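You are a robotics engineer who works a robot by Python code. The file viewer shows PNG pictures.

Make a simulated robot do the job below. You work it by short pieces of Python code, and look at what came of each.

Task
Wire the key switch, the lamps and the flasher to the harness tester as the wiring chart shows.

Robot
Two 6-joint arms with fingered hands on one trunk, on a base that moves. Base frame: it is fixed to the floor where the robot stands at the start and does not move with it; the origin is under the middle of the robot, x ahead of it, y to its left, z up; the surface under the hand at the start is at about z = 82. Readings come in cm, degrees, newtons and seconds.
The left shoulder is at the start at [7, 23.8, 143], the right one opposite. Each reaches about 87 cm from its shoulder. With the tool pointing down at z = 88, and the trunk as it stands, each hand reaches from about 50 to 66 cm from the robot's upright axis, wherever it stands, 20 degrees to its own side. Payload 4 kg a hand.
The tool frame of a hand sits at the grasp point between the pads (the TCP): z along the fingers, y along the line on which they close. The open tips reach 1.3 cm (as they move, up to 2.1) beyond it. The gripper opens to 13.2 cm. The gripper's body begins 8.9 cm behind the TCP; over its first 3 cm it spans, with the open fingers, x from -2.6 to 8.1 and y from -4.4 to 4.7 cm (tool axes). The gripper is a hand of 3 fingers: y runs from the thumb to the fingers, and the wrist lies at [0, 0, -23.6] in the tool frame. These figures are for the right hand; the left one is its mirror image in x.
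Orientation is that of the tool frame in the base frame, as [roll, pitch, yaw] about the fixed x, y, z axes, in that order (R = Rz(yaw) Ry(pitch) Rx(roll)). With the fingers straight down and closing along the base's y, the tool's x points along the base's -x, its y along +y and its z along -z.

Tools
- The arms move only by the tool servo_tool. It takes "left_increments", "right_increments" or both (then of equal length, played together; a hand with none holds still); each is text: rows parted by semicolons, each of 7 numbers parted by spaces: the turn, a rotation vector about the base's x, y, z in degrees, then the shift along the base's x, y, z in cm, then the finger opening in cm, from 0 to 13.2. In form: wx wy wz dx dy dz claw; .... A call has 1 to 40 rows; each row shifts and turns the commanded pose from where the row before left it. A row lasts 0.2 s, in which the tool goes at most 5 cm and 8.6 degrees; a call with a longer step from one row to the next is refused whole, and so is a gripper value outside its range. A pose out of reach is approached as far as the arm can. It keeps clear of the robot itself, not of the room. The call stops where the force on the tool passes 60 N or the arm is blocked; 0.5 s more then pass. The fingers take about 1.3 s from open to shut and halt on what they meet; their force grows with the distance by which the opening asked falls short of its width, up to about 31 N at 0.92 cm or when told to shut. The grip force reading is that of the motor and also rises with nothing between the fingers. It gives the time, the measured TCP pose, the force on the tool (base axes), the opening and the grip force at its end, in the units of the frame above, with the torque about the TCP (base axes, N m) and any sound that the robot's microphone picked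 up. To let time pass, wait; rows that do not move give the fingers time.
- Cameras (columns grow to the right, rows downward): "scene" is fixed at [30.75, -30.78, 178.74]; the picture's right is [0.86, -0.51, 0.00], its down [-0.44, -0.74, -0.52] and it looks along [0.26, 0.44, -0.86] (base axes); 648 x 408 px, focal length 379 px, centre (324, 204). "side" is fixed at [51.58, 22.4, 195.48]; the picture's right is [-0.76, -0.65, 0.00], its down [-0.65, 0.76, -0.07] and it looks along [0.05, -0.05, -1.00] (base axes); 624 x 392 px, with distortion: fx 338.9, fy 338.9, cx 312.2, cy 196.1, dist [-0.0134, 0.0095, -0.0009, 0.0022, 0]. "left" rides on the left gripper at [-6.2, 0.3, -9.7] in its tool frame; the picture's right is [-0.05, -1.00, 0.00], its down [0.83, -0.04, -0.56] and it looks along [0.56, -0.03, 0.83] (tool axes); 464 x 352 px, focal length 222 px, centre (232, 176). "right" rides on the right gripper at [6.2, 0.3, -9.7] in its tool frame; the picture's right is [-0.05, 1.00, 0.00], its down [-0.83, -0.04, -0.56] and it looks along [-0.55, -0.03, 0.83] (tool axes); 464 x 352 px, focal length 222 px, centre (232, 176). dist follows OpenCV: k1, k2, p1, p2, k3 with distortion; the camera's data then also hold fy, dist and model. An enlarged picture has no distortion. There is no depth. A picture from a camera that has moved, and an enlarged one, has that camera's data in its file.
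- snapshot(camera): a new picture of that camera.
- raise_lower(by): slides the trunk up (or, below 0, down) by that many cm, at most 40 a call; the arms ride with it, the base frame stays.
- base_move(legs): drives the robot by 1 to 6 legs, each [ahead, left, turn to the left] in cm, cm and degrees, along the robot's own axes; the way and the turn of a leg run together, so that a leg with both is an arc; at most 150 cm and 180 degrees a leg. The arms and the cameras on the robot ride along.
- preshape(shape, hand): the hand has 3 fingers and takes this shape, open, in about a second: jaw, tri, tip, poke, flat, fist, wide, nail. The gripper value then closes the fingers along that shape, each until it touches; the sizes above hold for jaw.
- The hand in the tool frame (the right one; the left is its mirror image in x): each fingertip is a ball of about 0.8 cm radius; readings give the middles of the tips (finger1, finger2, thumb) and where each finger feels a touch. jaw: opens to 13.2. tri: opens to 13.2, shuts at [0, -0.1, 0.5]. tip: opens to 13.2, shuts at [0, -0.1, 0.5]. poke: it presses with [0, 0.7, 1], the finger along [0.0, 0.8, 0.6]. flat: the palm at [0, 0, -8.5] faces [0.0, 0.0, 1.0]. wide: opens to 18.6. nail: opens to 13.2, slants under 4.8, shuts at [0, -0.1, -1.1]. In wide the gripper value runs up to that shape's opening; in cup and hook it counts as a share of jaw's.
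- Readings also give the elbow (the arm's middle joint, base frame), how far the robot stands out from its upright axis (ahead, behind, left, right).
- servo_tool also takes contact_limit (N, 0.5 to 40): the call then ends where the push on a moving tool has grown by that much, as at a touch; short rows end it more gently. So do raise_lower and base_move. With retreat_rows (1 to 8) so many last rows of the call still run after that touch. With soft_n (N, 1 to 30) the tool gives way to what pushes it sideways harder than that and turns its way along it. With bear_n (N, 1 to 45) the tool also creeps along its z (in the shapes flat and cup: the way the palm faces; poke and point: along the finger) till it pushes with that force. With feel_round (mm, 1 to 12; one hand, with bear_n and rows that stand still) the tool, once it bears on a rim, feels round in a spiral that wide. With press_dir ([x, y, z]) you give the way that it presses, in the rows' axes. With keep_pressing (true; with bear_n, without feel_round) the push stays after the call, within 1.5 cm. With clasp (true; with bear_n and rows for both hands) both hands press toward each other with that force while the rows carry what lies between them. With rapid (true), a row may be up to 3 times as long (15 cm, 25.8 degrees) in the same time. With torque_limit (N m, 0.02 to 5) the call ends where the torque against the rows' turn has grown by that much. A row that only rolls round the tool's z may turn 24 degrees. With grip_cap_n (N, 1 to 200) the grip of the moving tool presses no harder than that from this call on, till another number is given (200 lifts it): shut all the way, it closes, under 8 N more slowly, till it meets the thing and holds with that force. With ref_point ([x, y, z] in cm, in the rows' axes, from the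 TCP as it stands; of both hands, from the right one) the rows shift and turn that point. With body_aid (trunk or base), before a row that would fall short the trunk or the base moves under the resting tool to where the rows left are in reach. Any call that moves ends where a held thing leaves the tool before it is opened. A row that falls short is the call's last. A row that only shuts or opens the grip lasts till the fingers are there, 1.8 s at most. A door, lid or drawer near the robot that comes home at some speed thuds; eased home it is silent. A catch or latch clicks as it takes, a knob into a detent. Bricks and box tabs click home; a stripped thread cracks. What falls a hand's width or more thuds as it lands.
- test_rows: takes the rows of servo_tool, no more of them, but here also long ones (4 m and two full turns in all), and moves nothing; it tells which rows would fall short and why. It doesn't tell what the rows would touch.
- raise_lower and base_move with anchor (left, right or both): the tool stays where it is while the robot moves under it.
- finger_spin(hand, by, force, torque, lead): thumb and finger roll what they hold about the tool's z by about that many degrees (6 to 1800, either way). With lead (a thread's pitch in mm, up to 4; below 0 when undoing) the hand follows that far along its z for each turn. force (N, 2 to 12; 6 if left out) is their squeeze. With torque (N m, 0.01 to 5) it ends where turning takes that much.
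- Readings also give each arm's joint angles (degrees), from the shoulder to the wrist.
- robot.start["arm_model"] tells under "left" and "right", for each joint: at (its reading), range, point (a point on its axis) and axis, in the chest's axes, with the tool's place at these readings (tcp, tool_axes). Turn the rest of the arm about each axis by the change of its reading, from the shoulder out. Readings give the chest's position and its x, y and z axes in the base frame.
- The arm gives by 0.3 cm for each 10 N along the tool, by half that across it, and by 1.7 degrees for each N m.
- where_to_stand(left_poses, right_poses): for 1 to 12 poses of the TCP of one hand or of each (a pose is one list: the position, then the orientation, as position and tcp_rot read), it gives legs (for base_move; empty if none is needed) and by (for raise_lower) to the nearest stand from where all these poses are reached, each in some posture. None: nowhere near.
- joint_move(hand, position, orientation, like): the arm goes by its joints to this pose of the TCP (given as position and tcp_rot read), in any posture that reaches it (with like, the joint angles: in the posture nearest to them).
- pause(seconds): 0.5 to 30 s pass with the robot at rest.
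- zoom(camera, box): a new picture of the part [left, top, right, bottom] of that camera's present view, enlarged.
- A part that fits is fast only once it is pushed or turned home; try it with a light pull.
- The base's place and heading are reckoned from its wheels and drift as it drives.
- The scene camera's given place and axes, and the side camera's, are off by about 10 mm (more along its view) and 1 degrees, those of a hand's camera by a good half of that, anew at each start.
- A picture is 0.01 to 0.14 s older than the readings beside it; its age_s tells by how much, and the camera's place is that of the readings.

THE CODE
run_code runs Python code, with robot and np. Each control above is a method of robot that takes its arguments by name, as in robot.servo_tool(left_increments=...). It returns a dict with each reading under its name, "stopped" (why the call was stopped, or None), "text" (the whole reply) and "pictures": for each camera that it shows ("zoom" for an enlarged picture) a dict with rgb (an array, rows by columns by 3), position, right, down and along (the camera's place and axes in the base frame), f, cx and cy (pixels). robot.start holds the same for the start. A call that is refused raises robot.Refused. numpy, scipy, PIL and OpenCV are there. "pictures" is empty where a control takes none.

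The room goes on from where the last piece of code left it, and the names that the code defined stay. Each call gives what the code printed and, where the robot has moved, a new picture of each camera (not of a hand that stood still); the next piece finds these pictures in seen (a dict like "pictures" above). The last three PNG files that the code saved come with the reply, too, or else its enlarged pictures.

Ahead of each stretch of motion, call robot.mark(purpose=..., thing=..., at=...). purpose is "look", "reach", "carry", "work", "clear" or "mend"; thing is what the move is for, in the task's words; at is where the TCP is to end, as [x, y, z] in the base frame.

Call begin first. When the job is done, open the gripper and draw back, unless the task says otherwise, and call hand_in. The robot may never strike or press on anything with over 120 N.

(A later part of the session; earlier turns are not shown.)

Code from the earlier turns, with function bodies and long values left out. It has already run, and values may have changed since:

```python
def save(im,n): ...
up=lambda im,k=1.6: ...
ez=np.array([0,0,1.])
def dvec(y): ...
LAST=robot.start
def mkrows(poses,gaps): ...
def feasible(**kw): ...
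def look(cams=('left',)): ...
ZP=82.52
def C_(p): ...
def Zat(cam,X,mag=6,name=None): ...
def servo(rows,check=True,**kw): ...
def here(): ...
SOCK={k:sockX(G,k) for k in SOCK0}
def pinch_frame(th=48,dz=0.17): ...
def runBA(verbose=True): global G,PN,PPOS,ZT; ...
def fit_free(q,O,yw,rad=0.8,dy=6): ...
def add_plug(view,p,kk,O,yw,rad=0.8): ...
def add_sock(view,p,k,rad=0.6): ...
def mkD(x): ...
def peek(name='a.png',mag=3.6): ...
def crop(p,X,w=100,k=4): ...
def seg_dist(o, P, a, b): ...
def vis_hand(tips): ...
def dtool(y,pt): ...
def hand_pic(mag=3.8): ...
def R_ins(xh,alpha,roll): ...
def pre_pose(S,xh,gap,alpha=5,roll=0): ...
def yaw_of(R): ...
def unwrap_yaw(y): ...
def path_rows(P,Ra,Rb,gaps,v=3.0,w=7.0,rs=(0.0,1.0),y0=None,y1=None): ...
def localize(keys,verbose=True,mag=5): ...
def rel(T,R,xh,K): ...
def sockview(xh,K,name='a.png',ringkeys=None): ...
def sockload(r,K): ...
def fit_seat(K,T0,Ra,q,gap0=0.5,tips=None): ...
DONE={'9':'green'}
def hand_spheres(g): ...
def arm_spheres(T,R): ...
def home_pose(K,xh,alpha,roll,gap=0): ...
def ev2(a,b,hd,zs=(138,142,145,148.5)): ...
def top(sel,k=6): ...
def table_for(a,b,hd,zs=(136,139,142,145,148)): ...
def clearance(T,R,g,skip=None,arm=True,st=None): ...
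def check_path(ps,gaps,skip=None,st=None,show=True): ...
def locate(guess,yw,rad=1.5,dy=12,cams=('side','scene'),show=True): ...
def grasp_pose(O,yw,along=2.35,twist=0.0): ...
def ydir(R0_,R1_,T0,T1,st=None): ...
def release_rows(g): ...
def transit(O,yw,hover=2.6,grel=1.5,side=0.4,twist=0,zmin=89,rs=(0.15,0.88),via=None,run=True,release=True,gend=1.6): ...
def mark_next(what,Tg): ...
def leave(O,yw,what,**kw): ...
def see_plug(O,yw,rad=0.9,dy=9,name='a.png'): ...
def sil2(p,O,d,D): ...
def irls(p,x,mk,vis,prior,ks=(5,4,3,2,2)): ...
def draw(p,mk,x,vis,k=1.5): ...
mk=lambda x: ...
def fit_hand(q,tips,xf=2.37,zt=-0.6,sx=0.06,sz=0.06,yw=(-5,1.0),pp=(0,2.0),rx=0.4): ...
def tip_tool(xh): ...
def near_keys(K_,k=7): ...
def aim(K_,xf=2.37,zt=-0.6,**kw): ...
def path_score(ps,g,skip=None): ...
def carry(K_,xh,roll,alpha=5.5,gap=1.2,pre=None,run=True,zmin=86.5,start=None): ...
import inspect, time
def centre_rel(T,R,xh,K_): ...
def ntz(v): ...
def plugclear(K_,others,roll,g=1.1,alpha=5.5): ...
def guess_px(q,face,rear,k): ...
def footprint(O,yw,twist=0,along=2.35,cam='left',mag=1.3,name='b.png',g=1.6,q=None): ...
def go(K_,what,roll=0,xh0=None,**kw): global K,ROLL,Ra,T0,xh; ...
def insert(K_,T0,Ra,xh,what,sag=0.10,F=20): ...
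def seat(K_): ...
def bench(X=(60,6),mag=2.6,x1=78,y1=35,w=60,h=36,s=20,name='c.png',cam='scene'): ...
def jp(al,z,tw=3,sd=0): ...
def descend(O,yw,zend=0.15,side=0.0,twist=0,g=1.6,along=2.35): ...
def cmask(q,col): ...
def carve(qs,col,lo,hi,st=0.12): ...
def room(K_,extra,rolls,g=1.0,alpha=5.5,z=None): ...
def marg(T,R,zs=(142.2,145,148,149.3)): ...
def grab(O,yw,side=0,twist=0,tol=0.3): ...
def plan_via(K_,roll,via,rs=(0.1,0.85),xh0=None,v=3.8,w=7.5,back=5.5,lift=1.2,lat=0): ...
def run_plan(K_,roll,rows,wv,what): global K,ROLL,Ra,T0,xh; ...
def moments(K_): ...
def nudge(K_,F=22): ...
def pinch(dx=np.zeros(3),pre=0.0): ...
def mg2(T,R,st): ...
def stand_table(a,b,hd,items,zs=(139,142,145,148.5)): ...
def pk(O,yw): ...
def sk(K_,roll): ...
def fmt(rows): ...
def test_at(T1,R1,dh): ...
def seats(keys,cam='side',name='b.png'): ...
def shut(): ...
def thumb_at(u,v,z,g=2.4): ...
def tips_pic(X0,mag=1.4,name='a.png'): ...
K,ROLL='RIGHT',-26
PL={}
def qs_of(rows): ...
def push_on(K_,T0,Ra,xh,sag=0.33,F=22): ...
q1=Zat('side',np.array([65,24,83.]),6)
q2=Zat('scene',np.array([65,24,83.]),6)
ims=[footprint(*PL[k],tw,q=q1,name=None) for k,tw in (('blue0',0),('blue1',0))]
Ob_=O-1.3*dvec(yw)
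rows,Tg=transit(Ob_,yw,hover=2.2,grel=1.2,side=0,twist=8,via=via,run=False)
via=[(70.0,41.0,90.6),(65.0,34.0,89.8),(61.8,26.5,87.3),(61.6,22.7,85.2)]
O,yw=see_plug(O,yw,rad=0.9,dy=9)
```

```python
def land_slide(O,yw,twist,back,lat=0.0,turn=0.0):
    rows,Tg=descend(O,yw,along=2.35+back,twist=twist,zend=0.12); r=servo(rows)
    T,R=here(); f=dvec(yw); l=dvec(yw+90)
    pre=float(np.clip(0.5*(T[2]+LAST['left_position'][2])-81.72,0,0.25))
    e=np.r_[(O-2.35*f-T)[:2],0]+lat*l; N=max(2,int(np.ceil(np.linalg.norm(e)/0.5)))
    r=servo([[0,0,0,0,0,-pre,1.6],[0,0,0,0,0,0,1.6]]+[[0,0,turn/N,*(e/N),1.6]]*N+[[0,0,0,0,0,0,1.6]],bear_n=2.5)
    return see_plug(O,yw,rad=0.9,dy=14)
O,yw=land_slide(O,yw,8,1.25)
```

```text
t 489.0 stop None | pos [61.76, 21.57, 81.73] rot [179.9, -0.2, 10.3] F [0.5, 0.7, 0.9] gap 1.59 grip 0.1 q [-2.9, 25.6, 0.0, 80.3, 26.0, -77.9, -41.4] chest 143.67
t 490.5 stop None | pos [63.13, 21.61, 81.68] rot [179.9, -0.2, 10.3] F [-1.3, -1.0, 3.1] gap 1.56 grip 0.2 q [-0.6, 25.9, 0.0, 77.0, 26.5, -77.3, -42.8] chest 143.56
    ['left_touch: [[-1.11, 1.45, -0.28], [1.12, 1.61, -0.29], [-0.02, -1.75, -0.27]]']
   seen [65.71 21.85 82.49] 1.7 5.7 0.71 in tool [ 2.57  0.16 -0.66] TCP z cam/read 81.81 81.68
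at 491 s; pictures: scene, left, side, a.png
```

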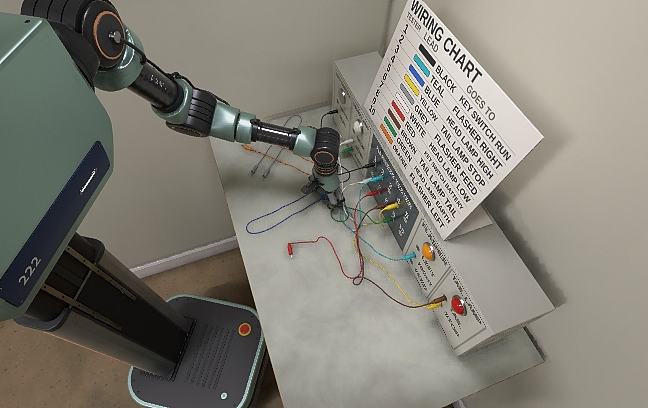

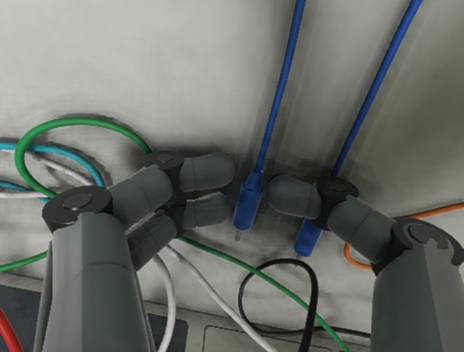

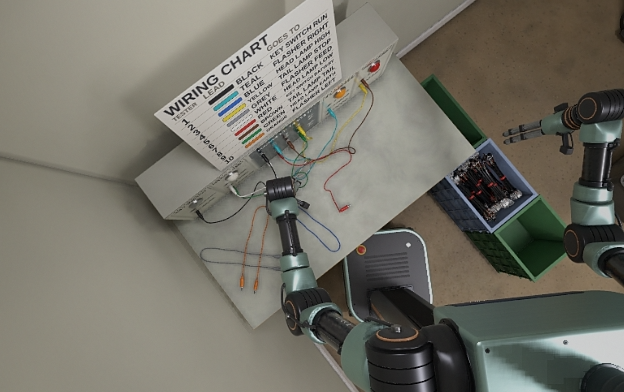

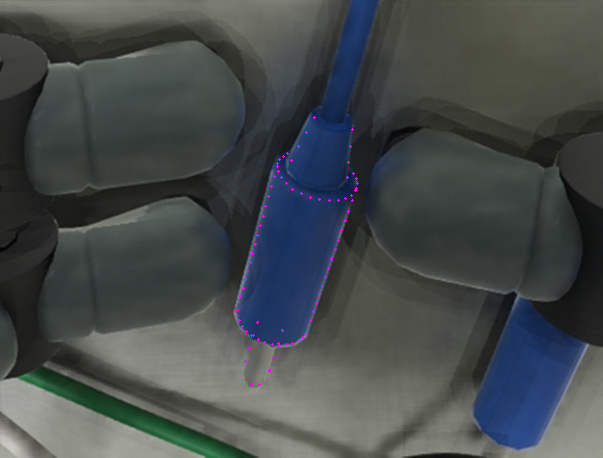

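```python
LIFT=np.array([-0.9,0,0])
ok=pinch(0.2*dvec(yw)); LIFT=np.zeros(3); print(ok)
if ok:
    room('3',[],(-6,-3,0,3),g=0.3)
    rows,ps,wv=plan_via('3',0,[(60.5,20.5,87.5),(59.5,17,92),(60.5,13,95)],rs=(0.1,0.8),v=3.2,back=7.0,lift=1.6,lat=0.5)
    print(feasible(left_increments=fmt(rows))[0]); qs_of(rows)
```

```text
t 491.3 stop None | pos [63.21, 21.63, 81.71] rot [179.9, -0.2, 10.3] F [-0.3, 0.4, 3.2] gap 1.56 grip 0.1 q [-0.3, 26.0, 0.0, 76.6, 26.5, -77.3, -43.1] chest 143.56
    ['left_touch: [[-1.21, 1.5, -0.26], [1.16, 1.55, -0.3], [-0.01, -1.64, -0.32]]']
t 493.2 stop None | pos [62.32, 21.54, 83.83] rot [179.9, -0.2, 10.3] F [-0.6, 0.0, -0.3] gap 0.15 grip 28.2 q [-3.2, 27.6, 0.0, 83.7, 27.7, -80.9, -40.0] chest 143.68
    ['left_touch: [[-0.93, 0.12, -0.6], [1.0, 0.42, -0.8], [0.26, -0.44, -0.64]]']
   tips [[-1.24, 0.74, -1.21], [1.2, 0.85, -1.13], [-0.02, -1.12, -1.2]]
True
3 [] roll -6 {'panel': 0.57, 'chart': 1.47, 'table': 12.56, 'lamp': 11.1, 'plugs': -0.03} [24, 29, 34]
3 [] roll -3 {'panel': 0.57, 'chart': 1.5, 'table': 12.62, 'lamp': 11.28, 'plugs': 0.08} [23, 27, 32]
3 [] roll 0 {'panel': 0.57, 'chart': 1.53, 'table': 12.58, 'lamp': 11.41, 'plugs': 0.21} [21, 26, 31]
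3 [] roll 3 {'panel': 0.57, 'chart': 1.55, 'table': 12.54, 'lamp': 11.19, 'plugs': 0.25} [20, 25, 30]
   path 11 rows {'panel': 3.2, 'chart': 4.0, 'wall': 14.6, 'table': 2.8, 'lamp': 11.0, 'plugs': 0.2, 'ik': 14.3, 'jump': 8}
True
[62.2 21.5 84.4] [ -2.  27.   0.  83.  28. -81. -40.]
[61.3 21.1 85.8] [ -4.  28.   0.  88.  28. -84. -38.]
[60.2 20.  88.4] [ -5.  28.   0.  95.  27. -88. -38.]
[59.6 18.3 90.7] [ -4.  26.   0.  99.  25. -93. -40.]
[59.6 16.2 92.8] [ -2.  24.   0. 102.  22. -97. -45.]
[60.1 13.9 94.6] [   1.   21.    0.  102.   18. -100.  -50.]
[61.7 11.5 95.4] [   6.   18.    0.   99.   15. -101.  -57.]
[64.3 10.3 95.1] [ 10.  17.   0.  93.  14. -98. -62.]
[67.1  9.7 94.2] [ 15.  17.   0.  85.  14. -95. -64.]
[68.8  9.3 93.9] [ 18.  17.   0.  80.  14. -94. -66.]
[69.4  9.1 93.8] [ 19.  17.   0.  78.  14. -93. -66.]
at 493 s; pictures: scene, left, side, a.png
```

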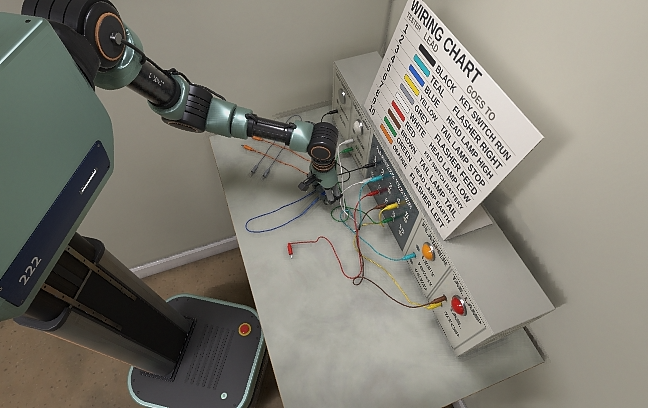

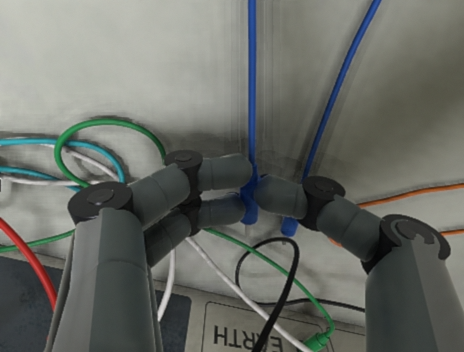

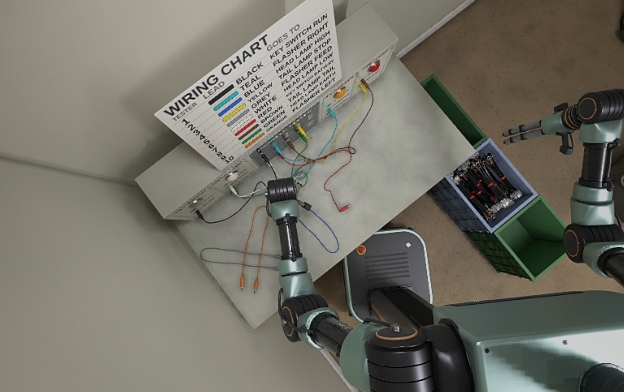

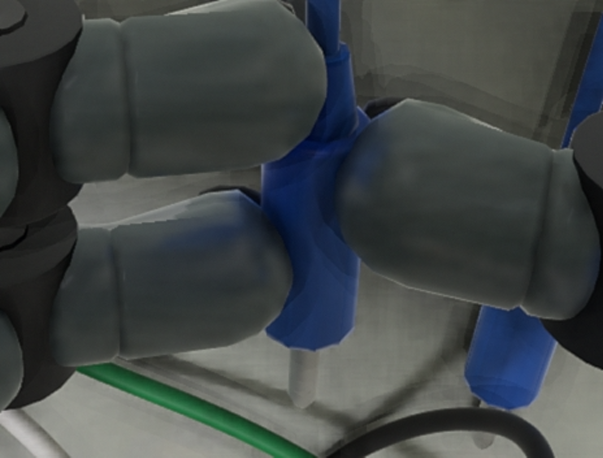

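```python
rows,ps,wv=plan_via('3',2,[(60.5,20.5,87.5),(59.5,17,92),(60.5,13,95)],rs=(0.1,0.8),v=3.2,back=7.0,lift=1.8,lat=0.3)
run_plan('3',2,rows,wv,'blue lead plug to tester socket 3')
q=Zat('scene',np.array([60,16,85.]),3); save(up(q['rgb'],1.8),'b.png')
```

```text
path 11 rows {'panel': 3.2, 'chart': 4.0, 'wall': 14.7, 'table': 2.8, 'lamp': 11.0, 'plugs': 0.1, 'ik': 12.7, 'jump': 8}
t 495.9 stop None | pos [69.35, 9.14, 93.87] rot [-177.4, -5.2, -14.6] F [-0.7, 0.3, 0.4] gap 0.13 grip 28.0 q [18.5, 16.6, 0.0, 80.0, 11.3, -95.1, -65.3] chest 143.54
    ['left_touch: [[-0.88, 0.21, -0.62], [0.96, 0.41, -0.88], [0.21, -0.53, -0.74]]']
rings ['3', 'FEED'] corr [-0.02  0.04  0.02 -0.08  0.07 -0.1 ] res 0.2
   in hand [ 2.34 -0.21 -0.55 -4.52  0.43] (20, {0: 0.0, 1: -1.5, 2: -0.2, 3: 0.2, 4: 0.0, 6: 0.6, 7: -0.1}) tip rel [-1.28  0.33 -0.29]
at 498 s; pictures: scene, left, side, a.png, b.png
```

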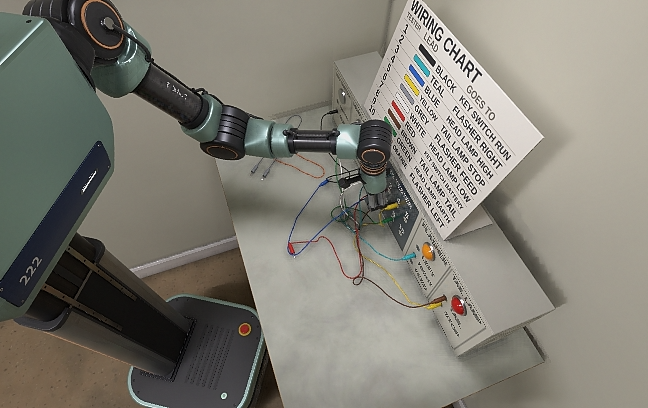

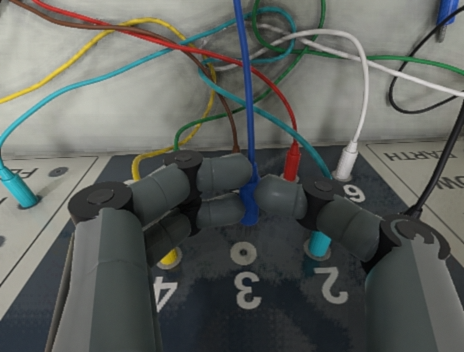

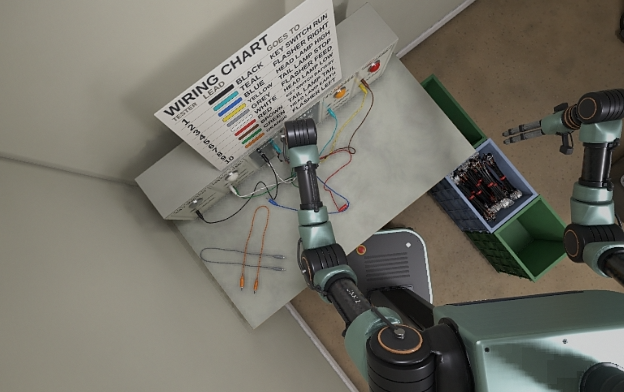

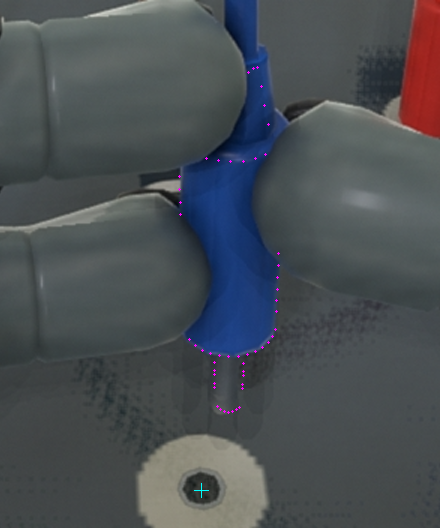

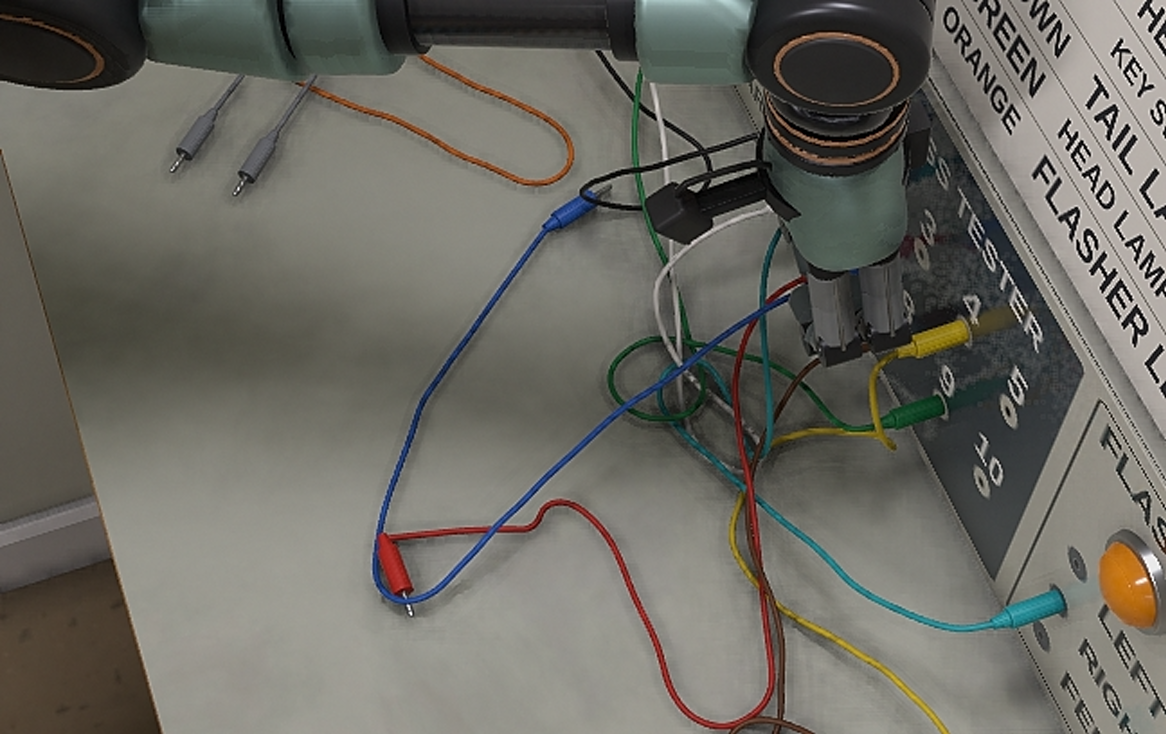

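```python
T0,Ra,xh=aim('3',xf=2.25,zt=-0.68)
```

```text
rings ['3', 'FEED'] corr [-0.02  0.04  0.02 -0.08  0.07 -0.11] res 0.2
   in hand [ 2.22 -0.18 -0.67 -3.73 -0.17] (21, {0: 0.0, 1: -1.7, 2: 1.0, 3: 0.1, 4: -0.0, 6: 0.4, 7: 0.0}) tip rel [-1.41  0.28 -0.17]
at 498 s; pictures: a.png
```

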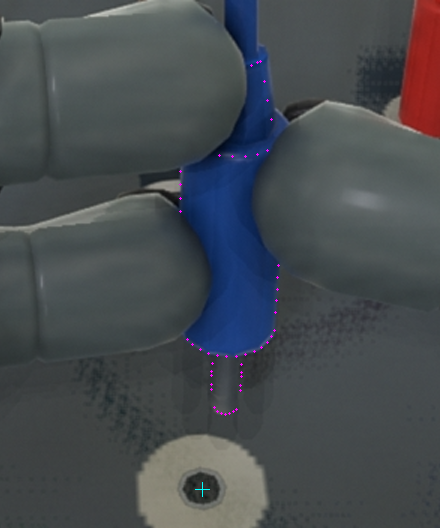

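```python
ok=insert(K,T0,Ra,xh,'blue lead plug into tester socket 3',sag=0.33,F=22); print(ok)
```

```text
tip [-1.41  0.28 -0.17] centre [-5.03  0.3  -0.53] lateral after entry [ 0.   -0.02  0.69]
t 500.1 stop stopped in row 3 (left hand): the force on the tool changed by as much as was asked; the commanded pose now lies on the row's line, as far along as the tool got | pos [70.75, 8.69, 94.24] rot [-177.4, -5.2, -14.9] F [-1.1, 0.3, -0.7] gap 0.11 grip 27.8 q [21.6, 16.6, 0.0, 75.9, 11.1, -94.1, -66.8] chest 143.54
    ['left_touch: [[-0.91, 0.23, -0.6], [1.02, 0.39, -0.71], [0.22, -0.48, -0.79]]', "stopped in row 3 (left hand): the force on the tool changed by as much as was asked; the commanded pose now lies on the row's line, as far along as the tool got"]
   load n,t,z [-1.1  0.1 -0.7]  moment at socket n,t,z [-0.01 -0.02 -0.01]
   depth 0.05 moved t,z -0.19 0.37
   NOT IN THE HOLE
False
at 500 s; pictures: scene, left, side
```

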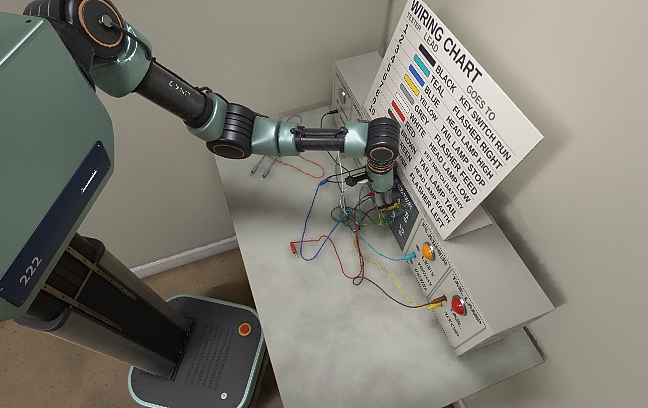

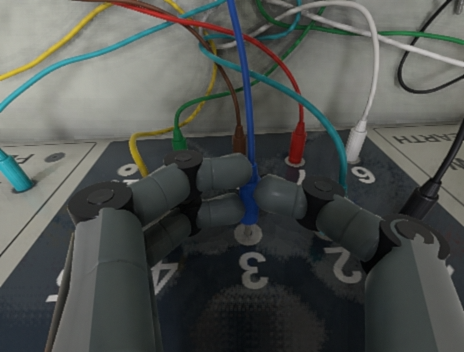

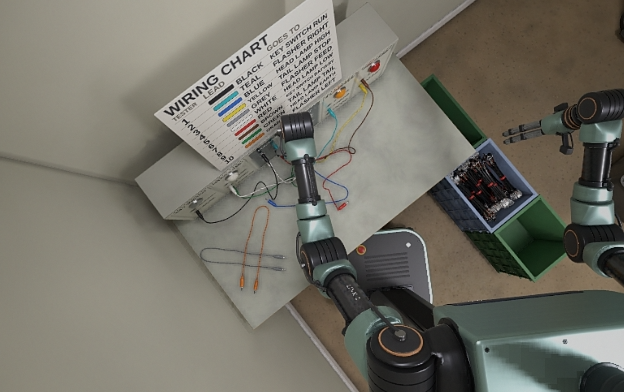

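```python
T0,Ra,xh=aim('3',xf=2.25,zt=-0.68)
q=Zat('left',SOCK['3'],6); save(up(q['rgb'],1.6),'b.png')
```

```text
rings ['3', '10', 'FEED'] corr [-0.03  0.01  0.05 -0.05  0.15 -0.02] res 0.3
   in hand [ 2.21 -0.17 -0.64 -3.42  0.31] (23, {0: -0.2, 1: -1.2, 2: 1.1, 3: 0.1, 4: 0.5, 6: 0.1, 7: -0.0}) tip rel [ 0.21 -0.02  0.02]
at 501 s; pictures: a.png, b.png
```

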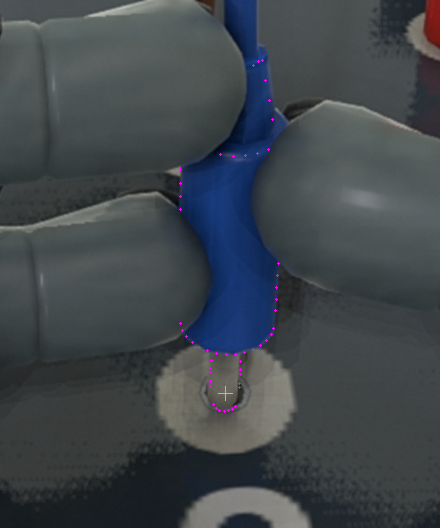

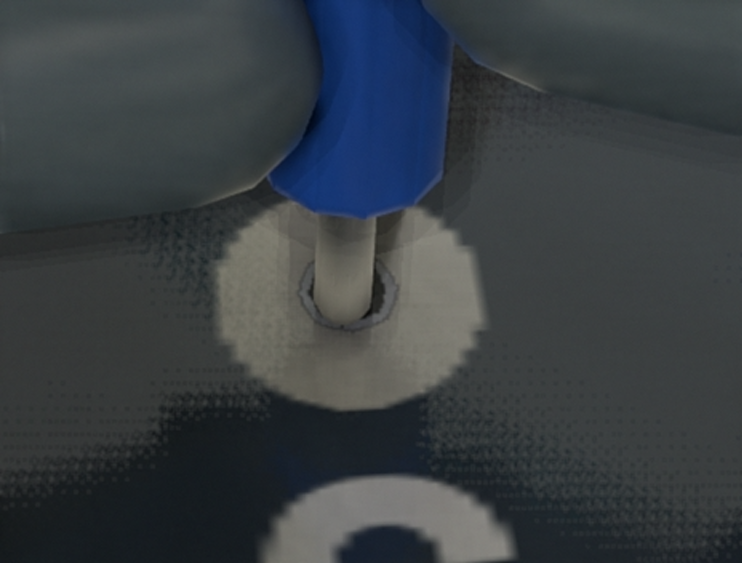

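```python
ok=push_on('3',T0,Ra,xh); print(ok)
```

```text
t 501.8 stop None | pos [71.11, 8.58, 94.06] rot [-177.4, -5.2, -15.0] F [-2.7, 1.7, -3.0] gap 0.07 grip 27.7 q [22.3, 16.7, 0.0, 75.0, 11.2, -94.1, -67.0] chest 143.54
    ['left_touch: [[-0.92, 0.18, -0.68], [1.0, 0.34, -0.7], [0.21, -0.53, -0.76]]']
   load n,t,z [-3.   1.2 -3. ]  moment at socket n,t,z [ 0.03 -0.03 -0.01]
   depth 0.59 [ 0.   -0.08  0.65]
t 503.9 stop None | pos [72.09, 8.44, 94.48] rot [-177.5, -4.3, -14.7] F [-17.2, 5.5, -5.7] gap 0.01 grip 28.0 q [25.6, 16.9, 0.0, 70.1, 11.5, -93.6, -68.1] chest 143.63
    ['left_touch: [[-0.94, 0.21, -0.64], [0.98, 0.34, -0.53], [0.24, -0.57, -0.6]]', 'heard: snap']
   load n,t,z [-17.9   2.3  -5.7]  moment at socket n,t,z [ 0.01 -0.05  0.03]
   depth 1.58 moved t,z -0.01 0.24
True
at 504 s; pictures: scene, left, side
```

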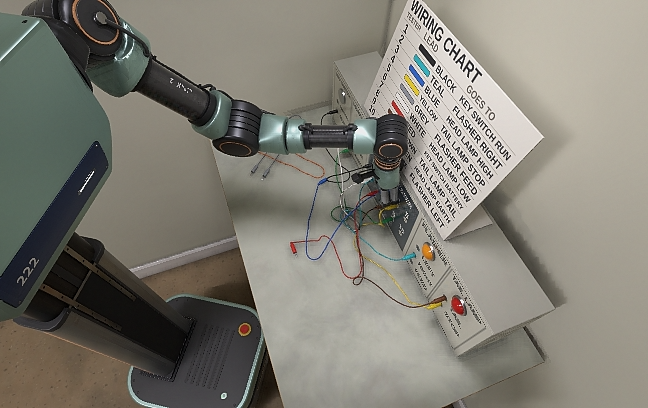

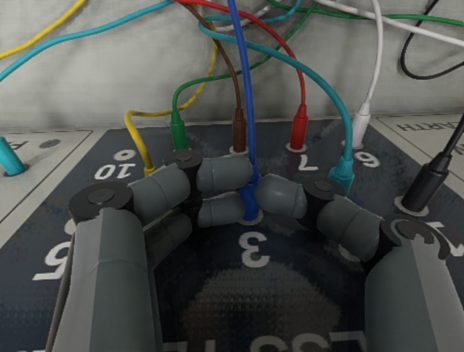

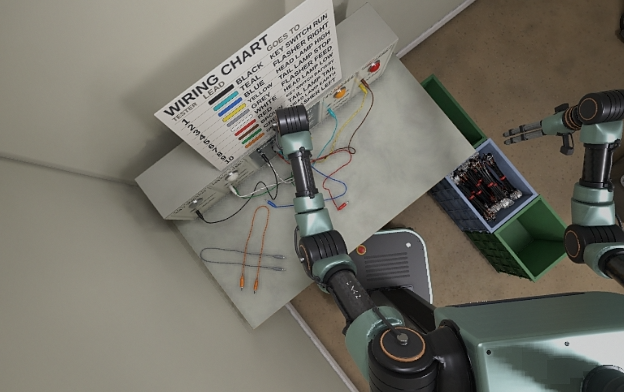

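```python
DONE['3']='blue'
O,yw=locate(np.array([65.3,26.1,ZP]),-5,rad=1.6,dy=20)
q1=Zat('side',O,6); q2=Zat('scene',O,6)
ims=[footprint(O,yw,0,q=q_,name=None) for q_ in (q1,q2)]; save(up(np.hstack(ims),1.3),'c.png')
room('HIGH',[],(8,15,20,25),g=0.8)
q=Zat('scene',np.array([56,14,85.]),3.3); save(up(q['rgb'],1.8),'b.png')
```

```text
locate side [65.97 27.13 82.49] 7.9 4.6 0.33
   locate scene [66.31 27.22 82.49] 9.4 5.3 0.3
HIGH [] roll 8 {'panel': 0.54, 'chart': 1.2, 'table': 10.92, 'lamp': 0.13, 'plugs': 3.07} [32, 35, 39]
HIGH [] roll 15 {'panel': 0.54, 'chart': 1.19, 'table': 10.59, 'lamp': 0.47, 'plugs': 2.93} [27, 31, 36]
HIGH [] roll 20 {'panel': 0.54, 'chart': 1.16, 'table': 10.3, 'lamp': 0.72, 'plugs': 2.84} [24, 29, 34]
HIGH [] roll 25 {'panel': 0.54, 'chart': 1.63, 'table': 10.01, 'lamp': 0.88, 'plugs': 2.74} [22, 27, 32]
at 504 s; pictures: l.png, c.png, b.png
```

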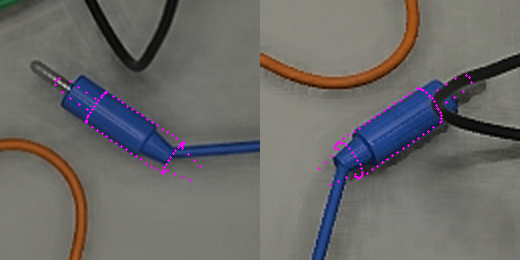

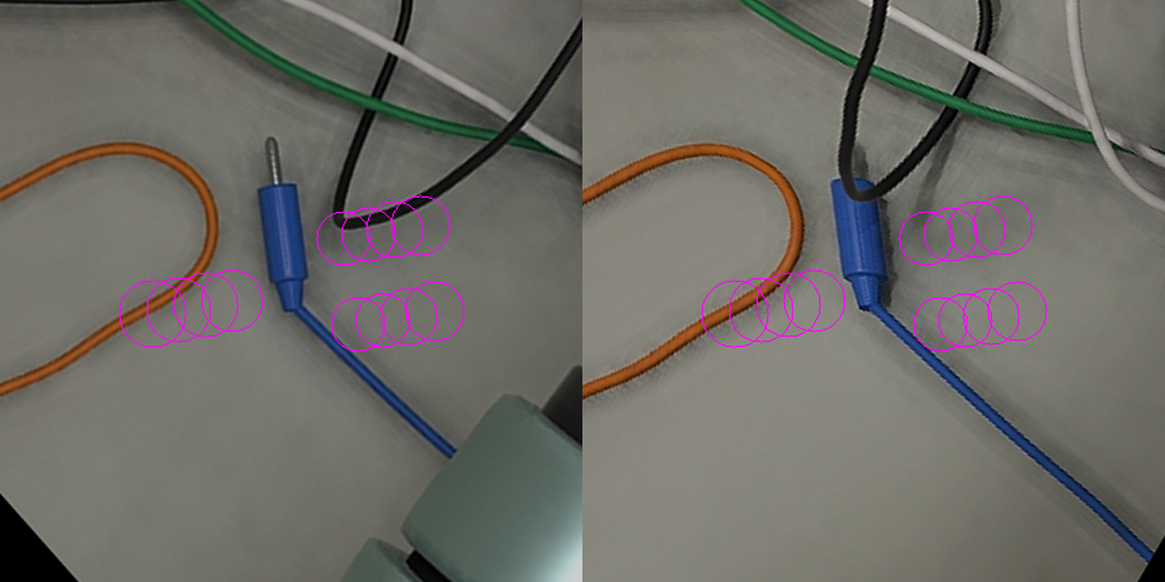

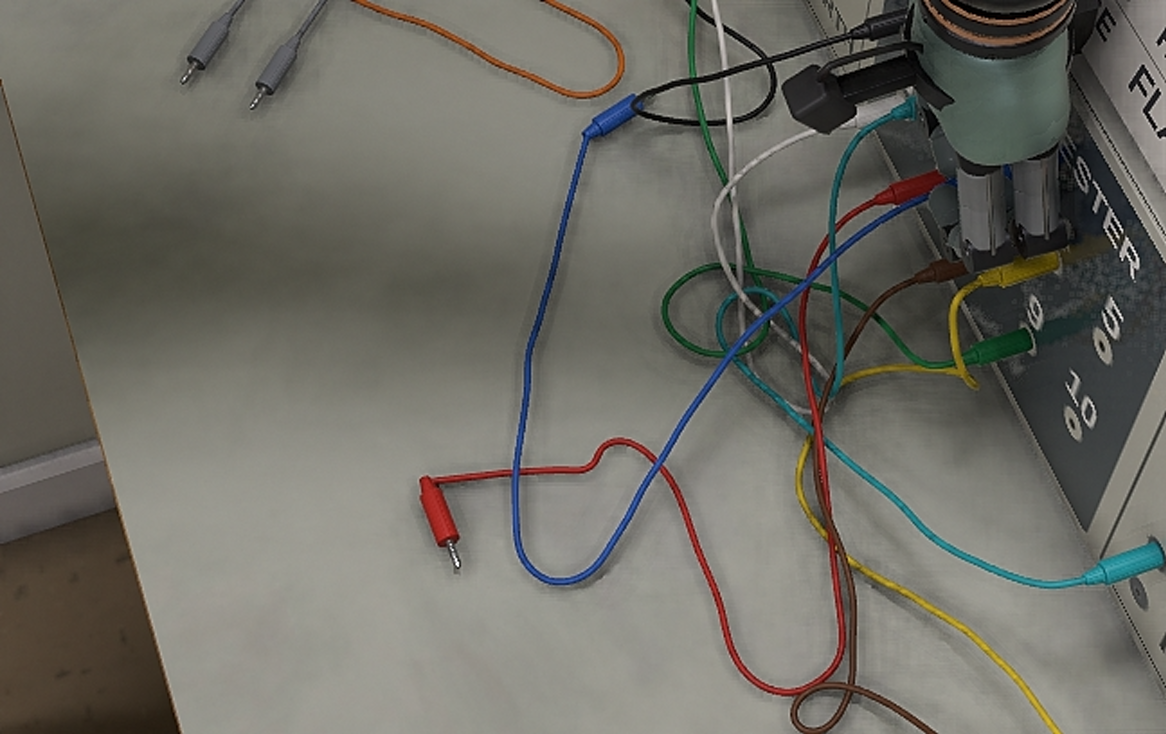

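```python
Oo,yo=O.copy(),yw
O,yw=locate(np.array([66.8,27.3,ZP]),8,rad=0.6,dy=8,cams=('side',))
Tg0,_=grasp_pose(Oo,yo)
def o2w(u,v,Tg,s=28*1.3): return np.array([Tg[0]+8-v/s,Tg[1]+8-u/s,82.2])
A=o2w(350,222,Tg0); B=o2w(862-582,196,Tg0); ca=np.array(C_(q1)['position']); cb=np.array(C_(q2)['position'])
M_=np.c_[A-ca,-(B-cb)]; s_=np.linalg.lstsq(M_,cb-ca,rcond=None)[0]; print(ca+s_[0]*(A-ca),cb+s_[1]*(B-cb))
q1=Zat('side',O,6); ims=[footprint(O,yw,tw,q=q1,name=None) for tw in (0,-12,10)]; save(np.hstack(ims),'c.png')
```

```text
locate side [66.83 27.25 82.49] 7.6 6.2 0.25
[65.46 25.15 85.46] [65.4  25.18 85.45]
at 504 s; pictures: l.png, c.png
```

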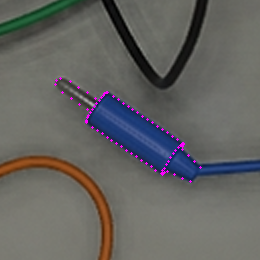

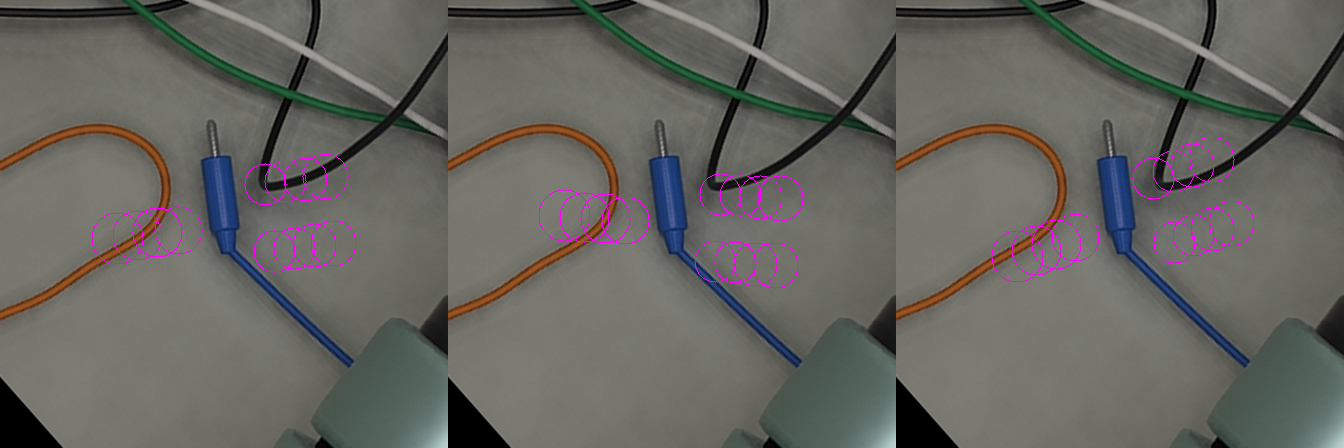

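```python
O=O+[0.05,-0.15,0]
Ob_=O-2.4*dvec(yw)
via=[(62.5,12,96.0),(58.5,19,92.0),(59.5,25.0,86.0)]
rows,Tg=transit(Ob_,yw,hover=1.5,grel=0.9,side=0,twist=8,via=via,run=False,rs=(0.25,0.85)); print(feasible(left_increments=fmt(rows))[0])
leave(Ob_,yw,'blue lead plug',hover=1.5,grel=0.9,side=0,twist=8,via=via,rs=(0.25,0.85))
time.sleep(0.5); O,yw=see_plug(O,yw,rad=0.7,dy=8); footprint(O,yw,8)
```

```text
path 12 rows {'panel': 0.9, 'chart': 1.7, 'wall': 10.9, 'table': 1.5, 'lamp': 9.9, 'plugs': 0.0, 'ik': 12.2, 'jump': 10}
True
   path 12 rows {'panel': 0.9, 'chart': 1.7, 'wall': 10.9, 'table': 1.5, 'lamp': 9.9, 'plugs': 0.0, 'ik': 12.2, 'jump': 10}
   path 12 rows {'panel': 0.9, 'chart': 1.7, 'wall': 10.9, 'table': 1.5, 'lamp': 9.9, 'plugs': 0.0, 'ik': 12.2, 'jump': 10}
t 507.3 stop None | pos [61.84, 26.44, 83.48] rot [-180.0, -0.7, 15.4] F [0.5, -1.1, 0.3] gap 1.45 grip 0.0 q [-9.7, 34.1, 0.0, 85.6, 34.0, -76.2, -34.4] chest 143.72
   seen [67.06 27.26 82.49] 7.5 5.9 0.28 in tool [4.95 0.67 1.22] TCP z cam/read 83.65 83.48
at 507 s; pictures: scene, left, side, a.png, b.png
```

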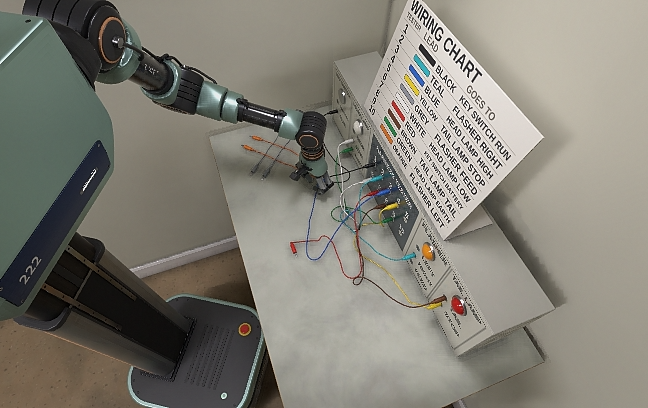

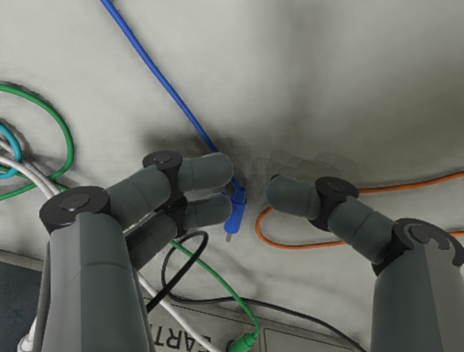

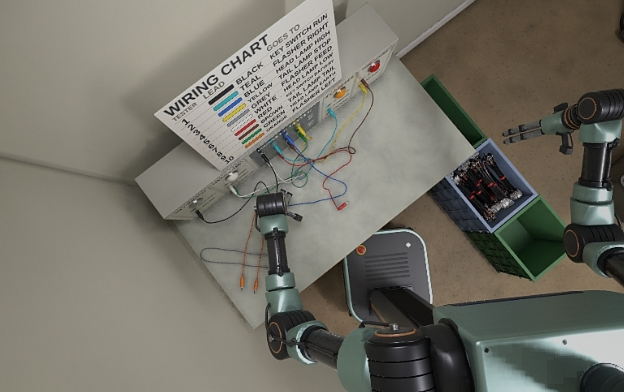

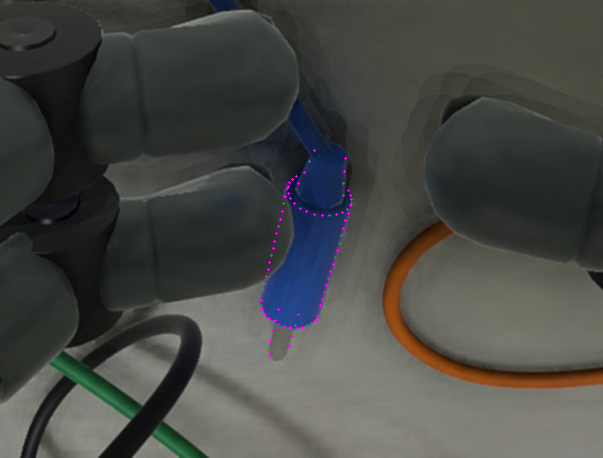

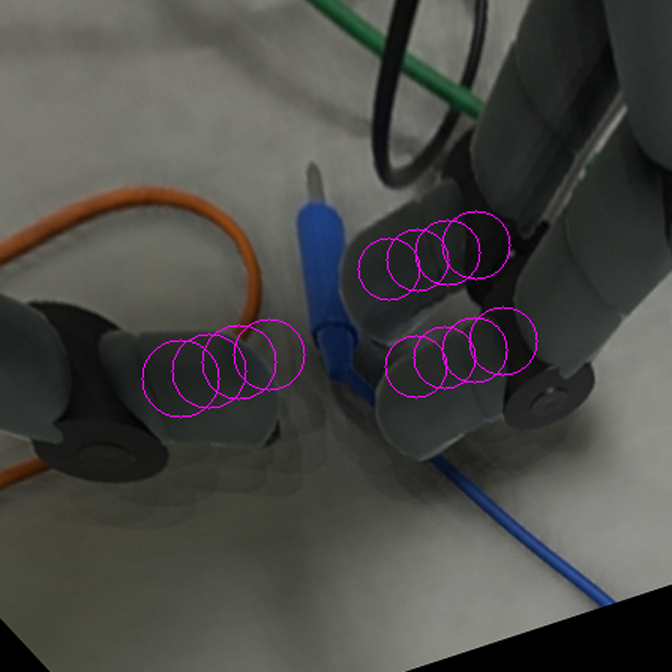

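```python
T,R=here(); T[2]=0.5*(T[2]+LAST['left_position'][2]); Tg,Rg_=grasp_pose(O,yw,2.95,8); f=dvec(yw)
ps=[(T,R),(Tg-1.2*f+1.3*ez,Rg_),(Tg-0.4*f+0.95*ez,Rg_),(Tg+0.55*ez,Rg_),(Tg+0.2*ez,Rg_),(Tg+0.12*ez,Rg_)]
r=servo(mkrows(ps,[1.6]*5))
T,R=here(); pre=float(np.clip(0.5*(T[2]+LAST['left_position'][2])-81.72,0,0.25)); e=np.r_[(O-2.4*f-T)[:2],0]; print(e)
r=servo([[0,0,0,0,0,-pre,1.6],[0,0,0,0,0,0,1.6]]+[[0,0,0,*(e/2),1.6]]*2+[[0,0,0,0,0,0,1.6]],bear_n=2.5)
O,yw=see_plug(O,yw,rad=0.8,dy=14)
```

```text
t 508.8 stop None | pos [64.19, 26.81, 81.76] rot [-179.6, -0.4, 15.4] F [-0.1, -0.6, 3.0] gap 1.5 grip 0.0 q [-4.3, 32.5, 0.0, 76.2, 33.3, -74.1, -39.6] chest 143.72
    ['left_touch: [[-1.2, 1.57, -0.27], [1.14, 1.49, -0.25], -]']
[0.34 0.22 0.  ]
t 510.3 stop None | pos [64.46, 27.04, 81.7] rot [-179.6, -0.4, 15.4] F [-0.4, 0.0, 3.5] gap 1.61 grip 0.1 q [-4.0, 32.8, 0.0, 75.6, 33.7, -74.0, -40.0] chest 143.57
    ['left_touch: [[-1.26, 1.66, -0.25], [0.96, 1.47, -0.31], -]']
   seen [66.72 27.22 82.49] 7.4 5.8 0.35 in tool [ 2.14  0.49 -0.84] TCP z cam/read 81.64 81.7
at 510 s; pictures: scene, left, side, a.png
```

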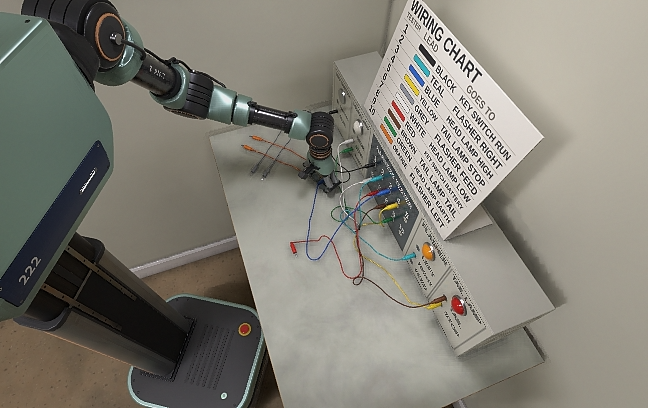

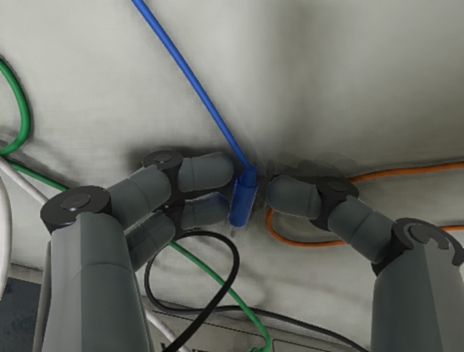

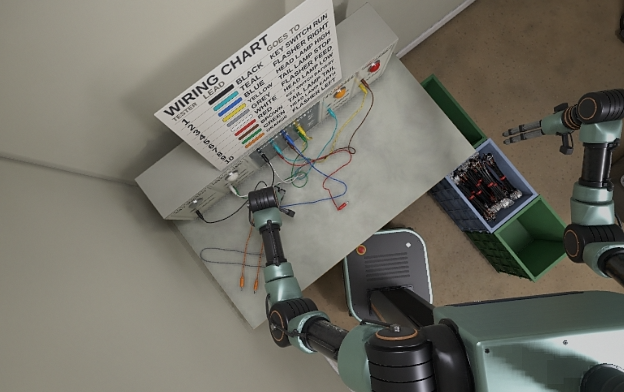

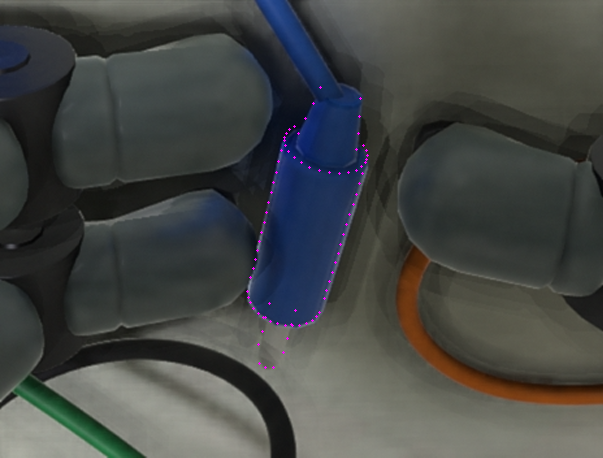

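```python
LIFT=np.array([-1.8,0,0])
ok=pinch(-0.3*dvec(yw)-0.1*dvec(yw+90)); LIFT=np.zeros(3); print(ok)
if ok:
    rows,ps,wv=plan_via('HIGH',18,[(61.8,28.5,87.0),(63.0,31.5,91.0)],rs=(0.15,0.85),v=3.0,back=6.0,lift=0.6,lat=0.8)
    print(feasible(left_increments=fmt(rows))[0]); qs_of(rows)
```

```text
t 511.0 stop None | pos [64.3, 26.96, 81.76] rot [-179.6, -0.4, 15.5] F [0.7, 0.8, 2.0] gap 1.6 grip 0.1 q [-4.3, 32.7, 0.0, 76.1, 33.5, -74.1, -39.6] chest 143.57
    ['left_touch: [[-1.28, 1.58, -0.25], [1.17, 1.63, -0.32], -]']
t 513.0 stop None | pos [62.58, 26.85, 83.91] rot [-179.5, -0.4, 15.5] F [-0.3, -0.6, -0.1] gap 0.14 grip 19.1 q [-9.0, 34.9, 0.0, 85.0, 34.9, -77.0, -34.8] chest 143.6
    ['left_touch: [[-0.8, 0.28, -0.86], [0.99, 0.39, -0.82], [0.21, -0.47, -0.82]]']
   tips [[-1.21, 0.65, -1.12], [1.21, 0.89, -1.09], [0.01, -1.16, -1.13]]
True
   path 11 rows {'panel': 3.1, 'chart': 4.3, 'wall': 5.2, 'table': 2.7, 'lamp': 2.5, 'plugs': 2.7, 'ik': 26.2, 'jump': 8}
True
[62.4 27.  84.4] [ -9.  35.   0.  85.  35. -77. -35.]
[62.  27.7 85.7] [-11.  38.   0.  89.  38. -78. -33.]
[61.9 29.1 87.9] [-14.  43.   0.  93.  41. -79. -32.]
[62.4 30.6 90. ] [-15.  47.   0.  96.  42. -82. -34.]
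[63.3 31.8 91.3] [-15.  49.   0.  97.  41. -84. -39.]
[64.8 33.2 92.2] [-14.  50.   0.  96.  39. -86. -44.]
[66.8 34.3 92.9] [-12.  50.   0.  94.  36. -87. -51.]
[69.2 34.1 92.9] [ -7.  46.   0.  91.  29. -88. -59.]
[71.6 33.1 92.5] [ -1.  42.   0.  85.  24. -89. -66.]
[73.1 32.7 92.4] [  2.  41.   0.  81.  22. -88. -68.]
[73.6 32.6 92.4] [  4.  40.   0.  79.  22. -88. -69.]
at 513 s; pictures: scene, left, side, a.png
```

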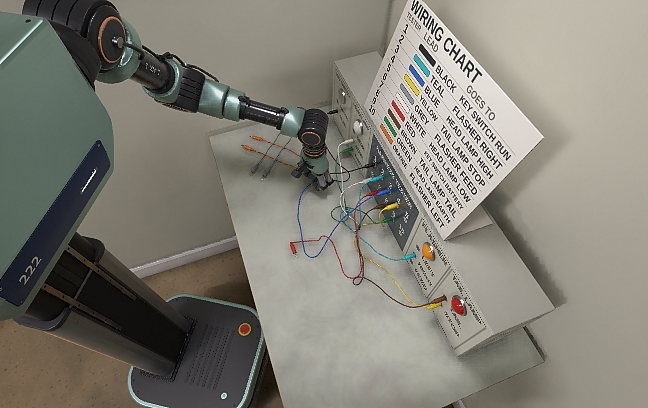

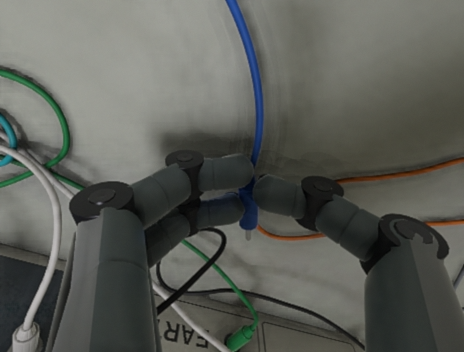

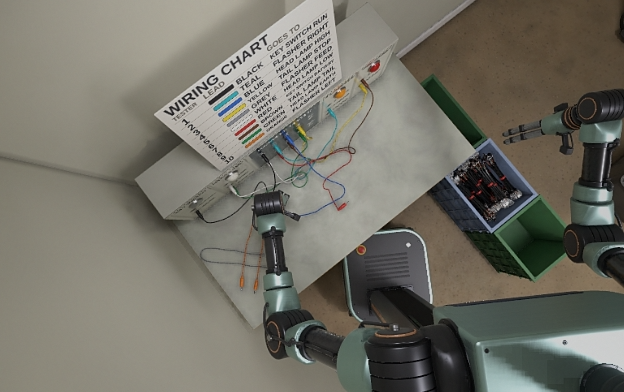

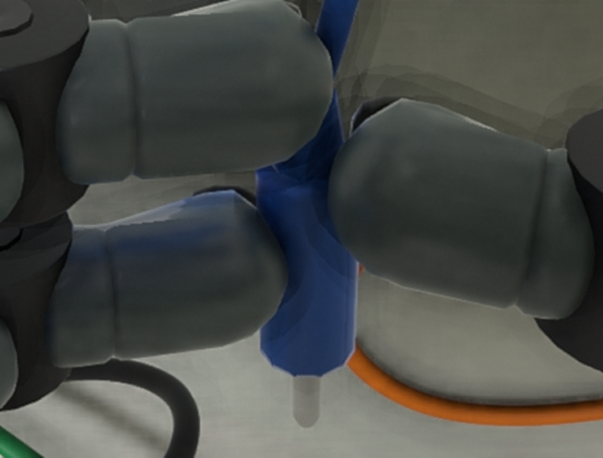

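```python
run_plan('HIGH',18,rows,wv,'blue lead plug to head lamp HIGH')
q=Zat('scene',np.array([56,16,85.]),3.0); save(up(q['rgb'],1.8),'b.png')
```

```text
t 515.5 stop None | pos [73.49, 32.58, 92.54] rot [-162.0, -3.8, -16.3] F [-0.3, -0.2, 0.2] gap 0.04 grip 19.9 q [2.1, 41.5, 0.0, 81.3, 23.5, -88.6, -68.0] chest 143.6
    ['left_touch: [[-0.77, 0.2, -0.67], [1.0, 0.35, -0.78], [0.18, -0.47, -0.68]]']
rings ['HIGH', 'BATT'] corr [-0.04  0.02  0.08 -0.02  0.25 -0.01] res 0.2
   in hand [ 2.43 -0.19 -0.78 -4.75 -2.85] (26, {0: -0.0, 1: 0.1, 2: -0.0, 3: -0.0, 4: -0.0, 6: 0.6, 7: -0.1}) tip rel [-1.23  0.38  0.16]
at 515 s; pictures: scene, left, side, a.png, b.png
```

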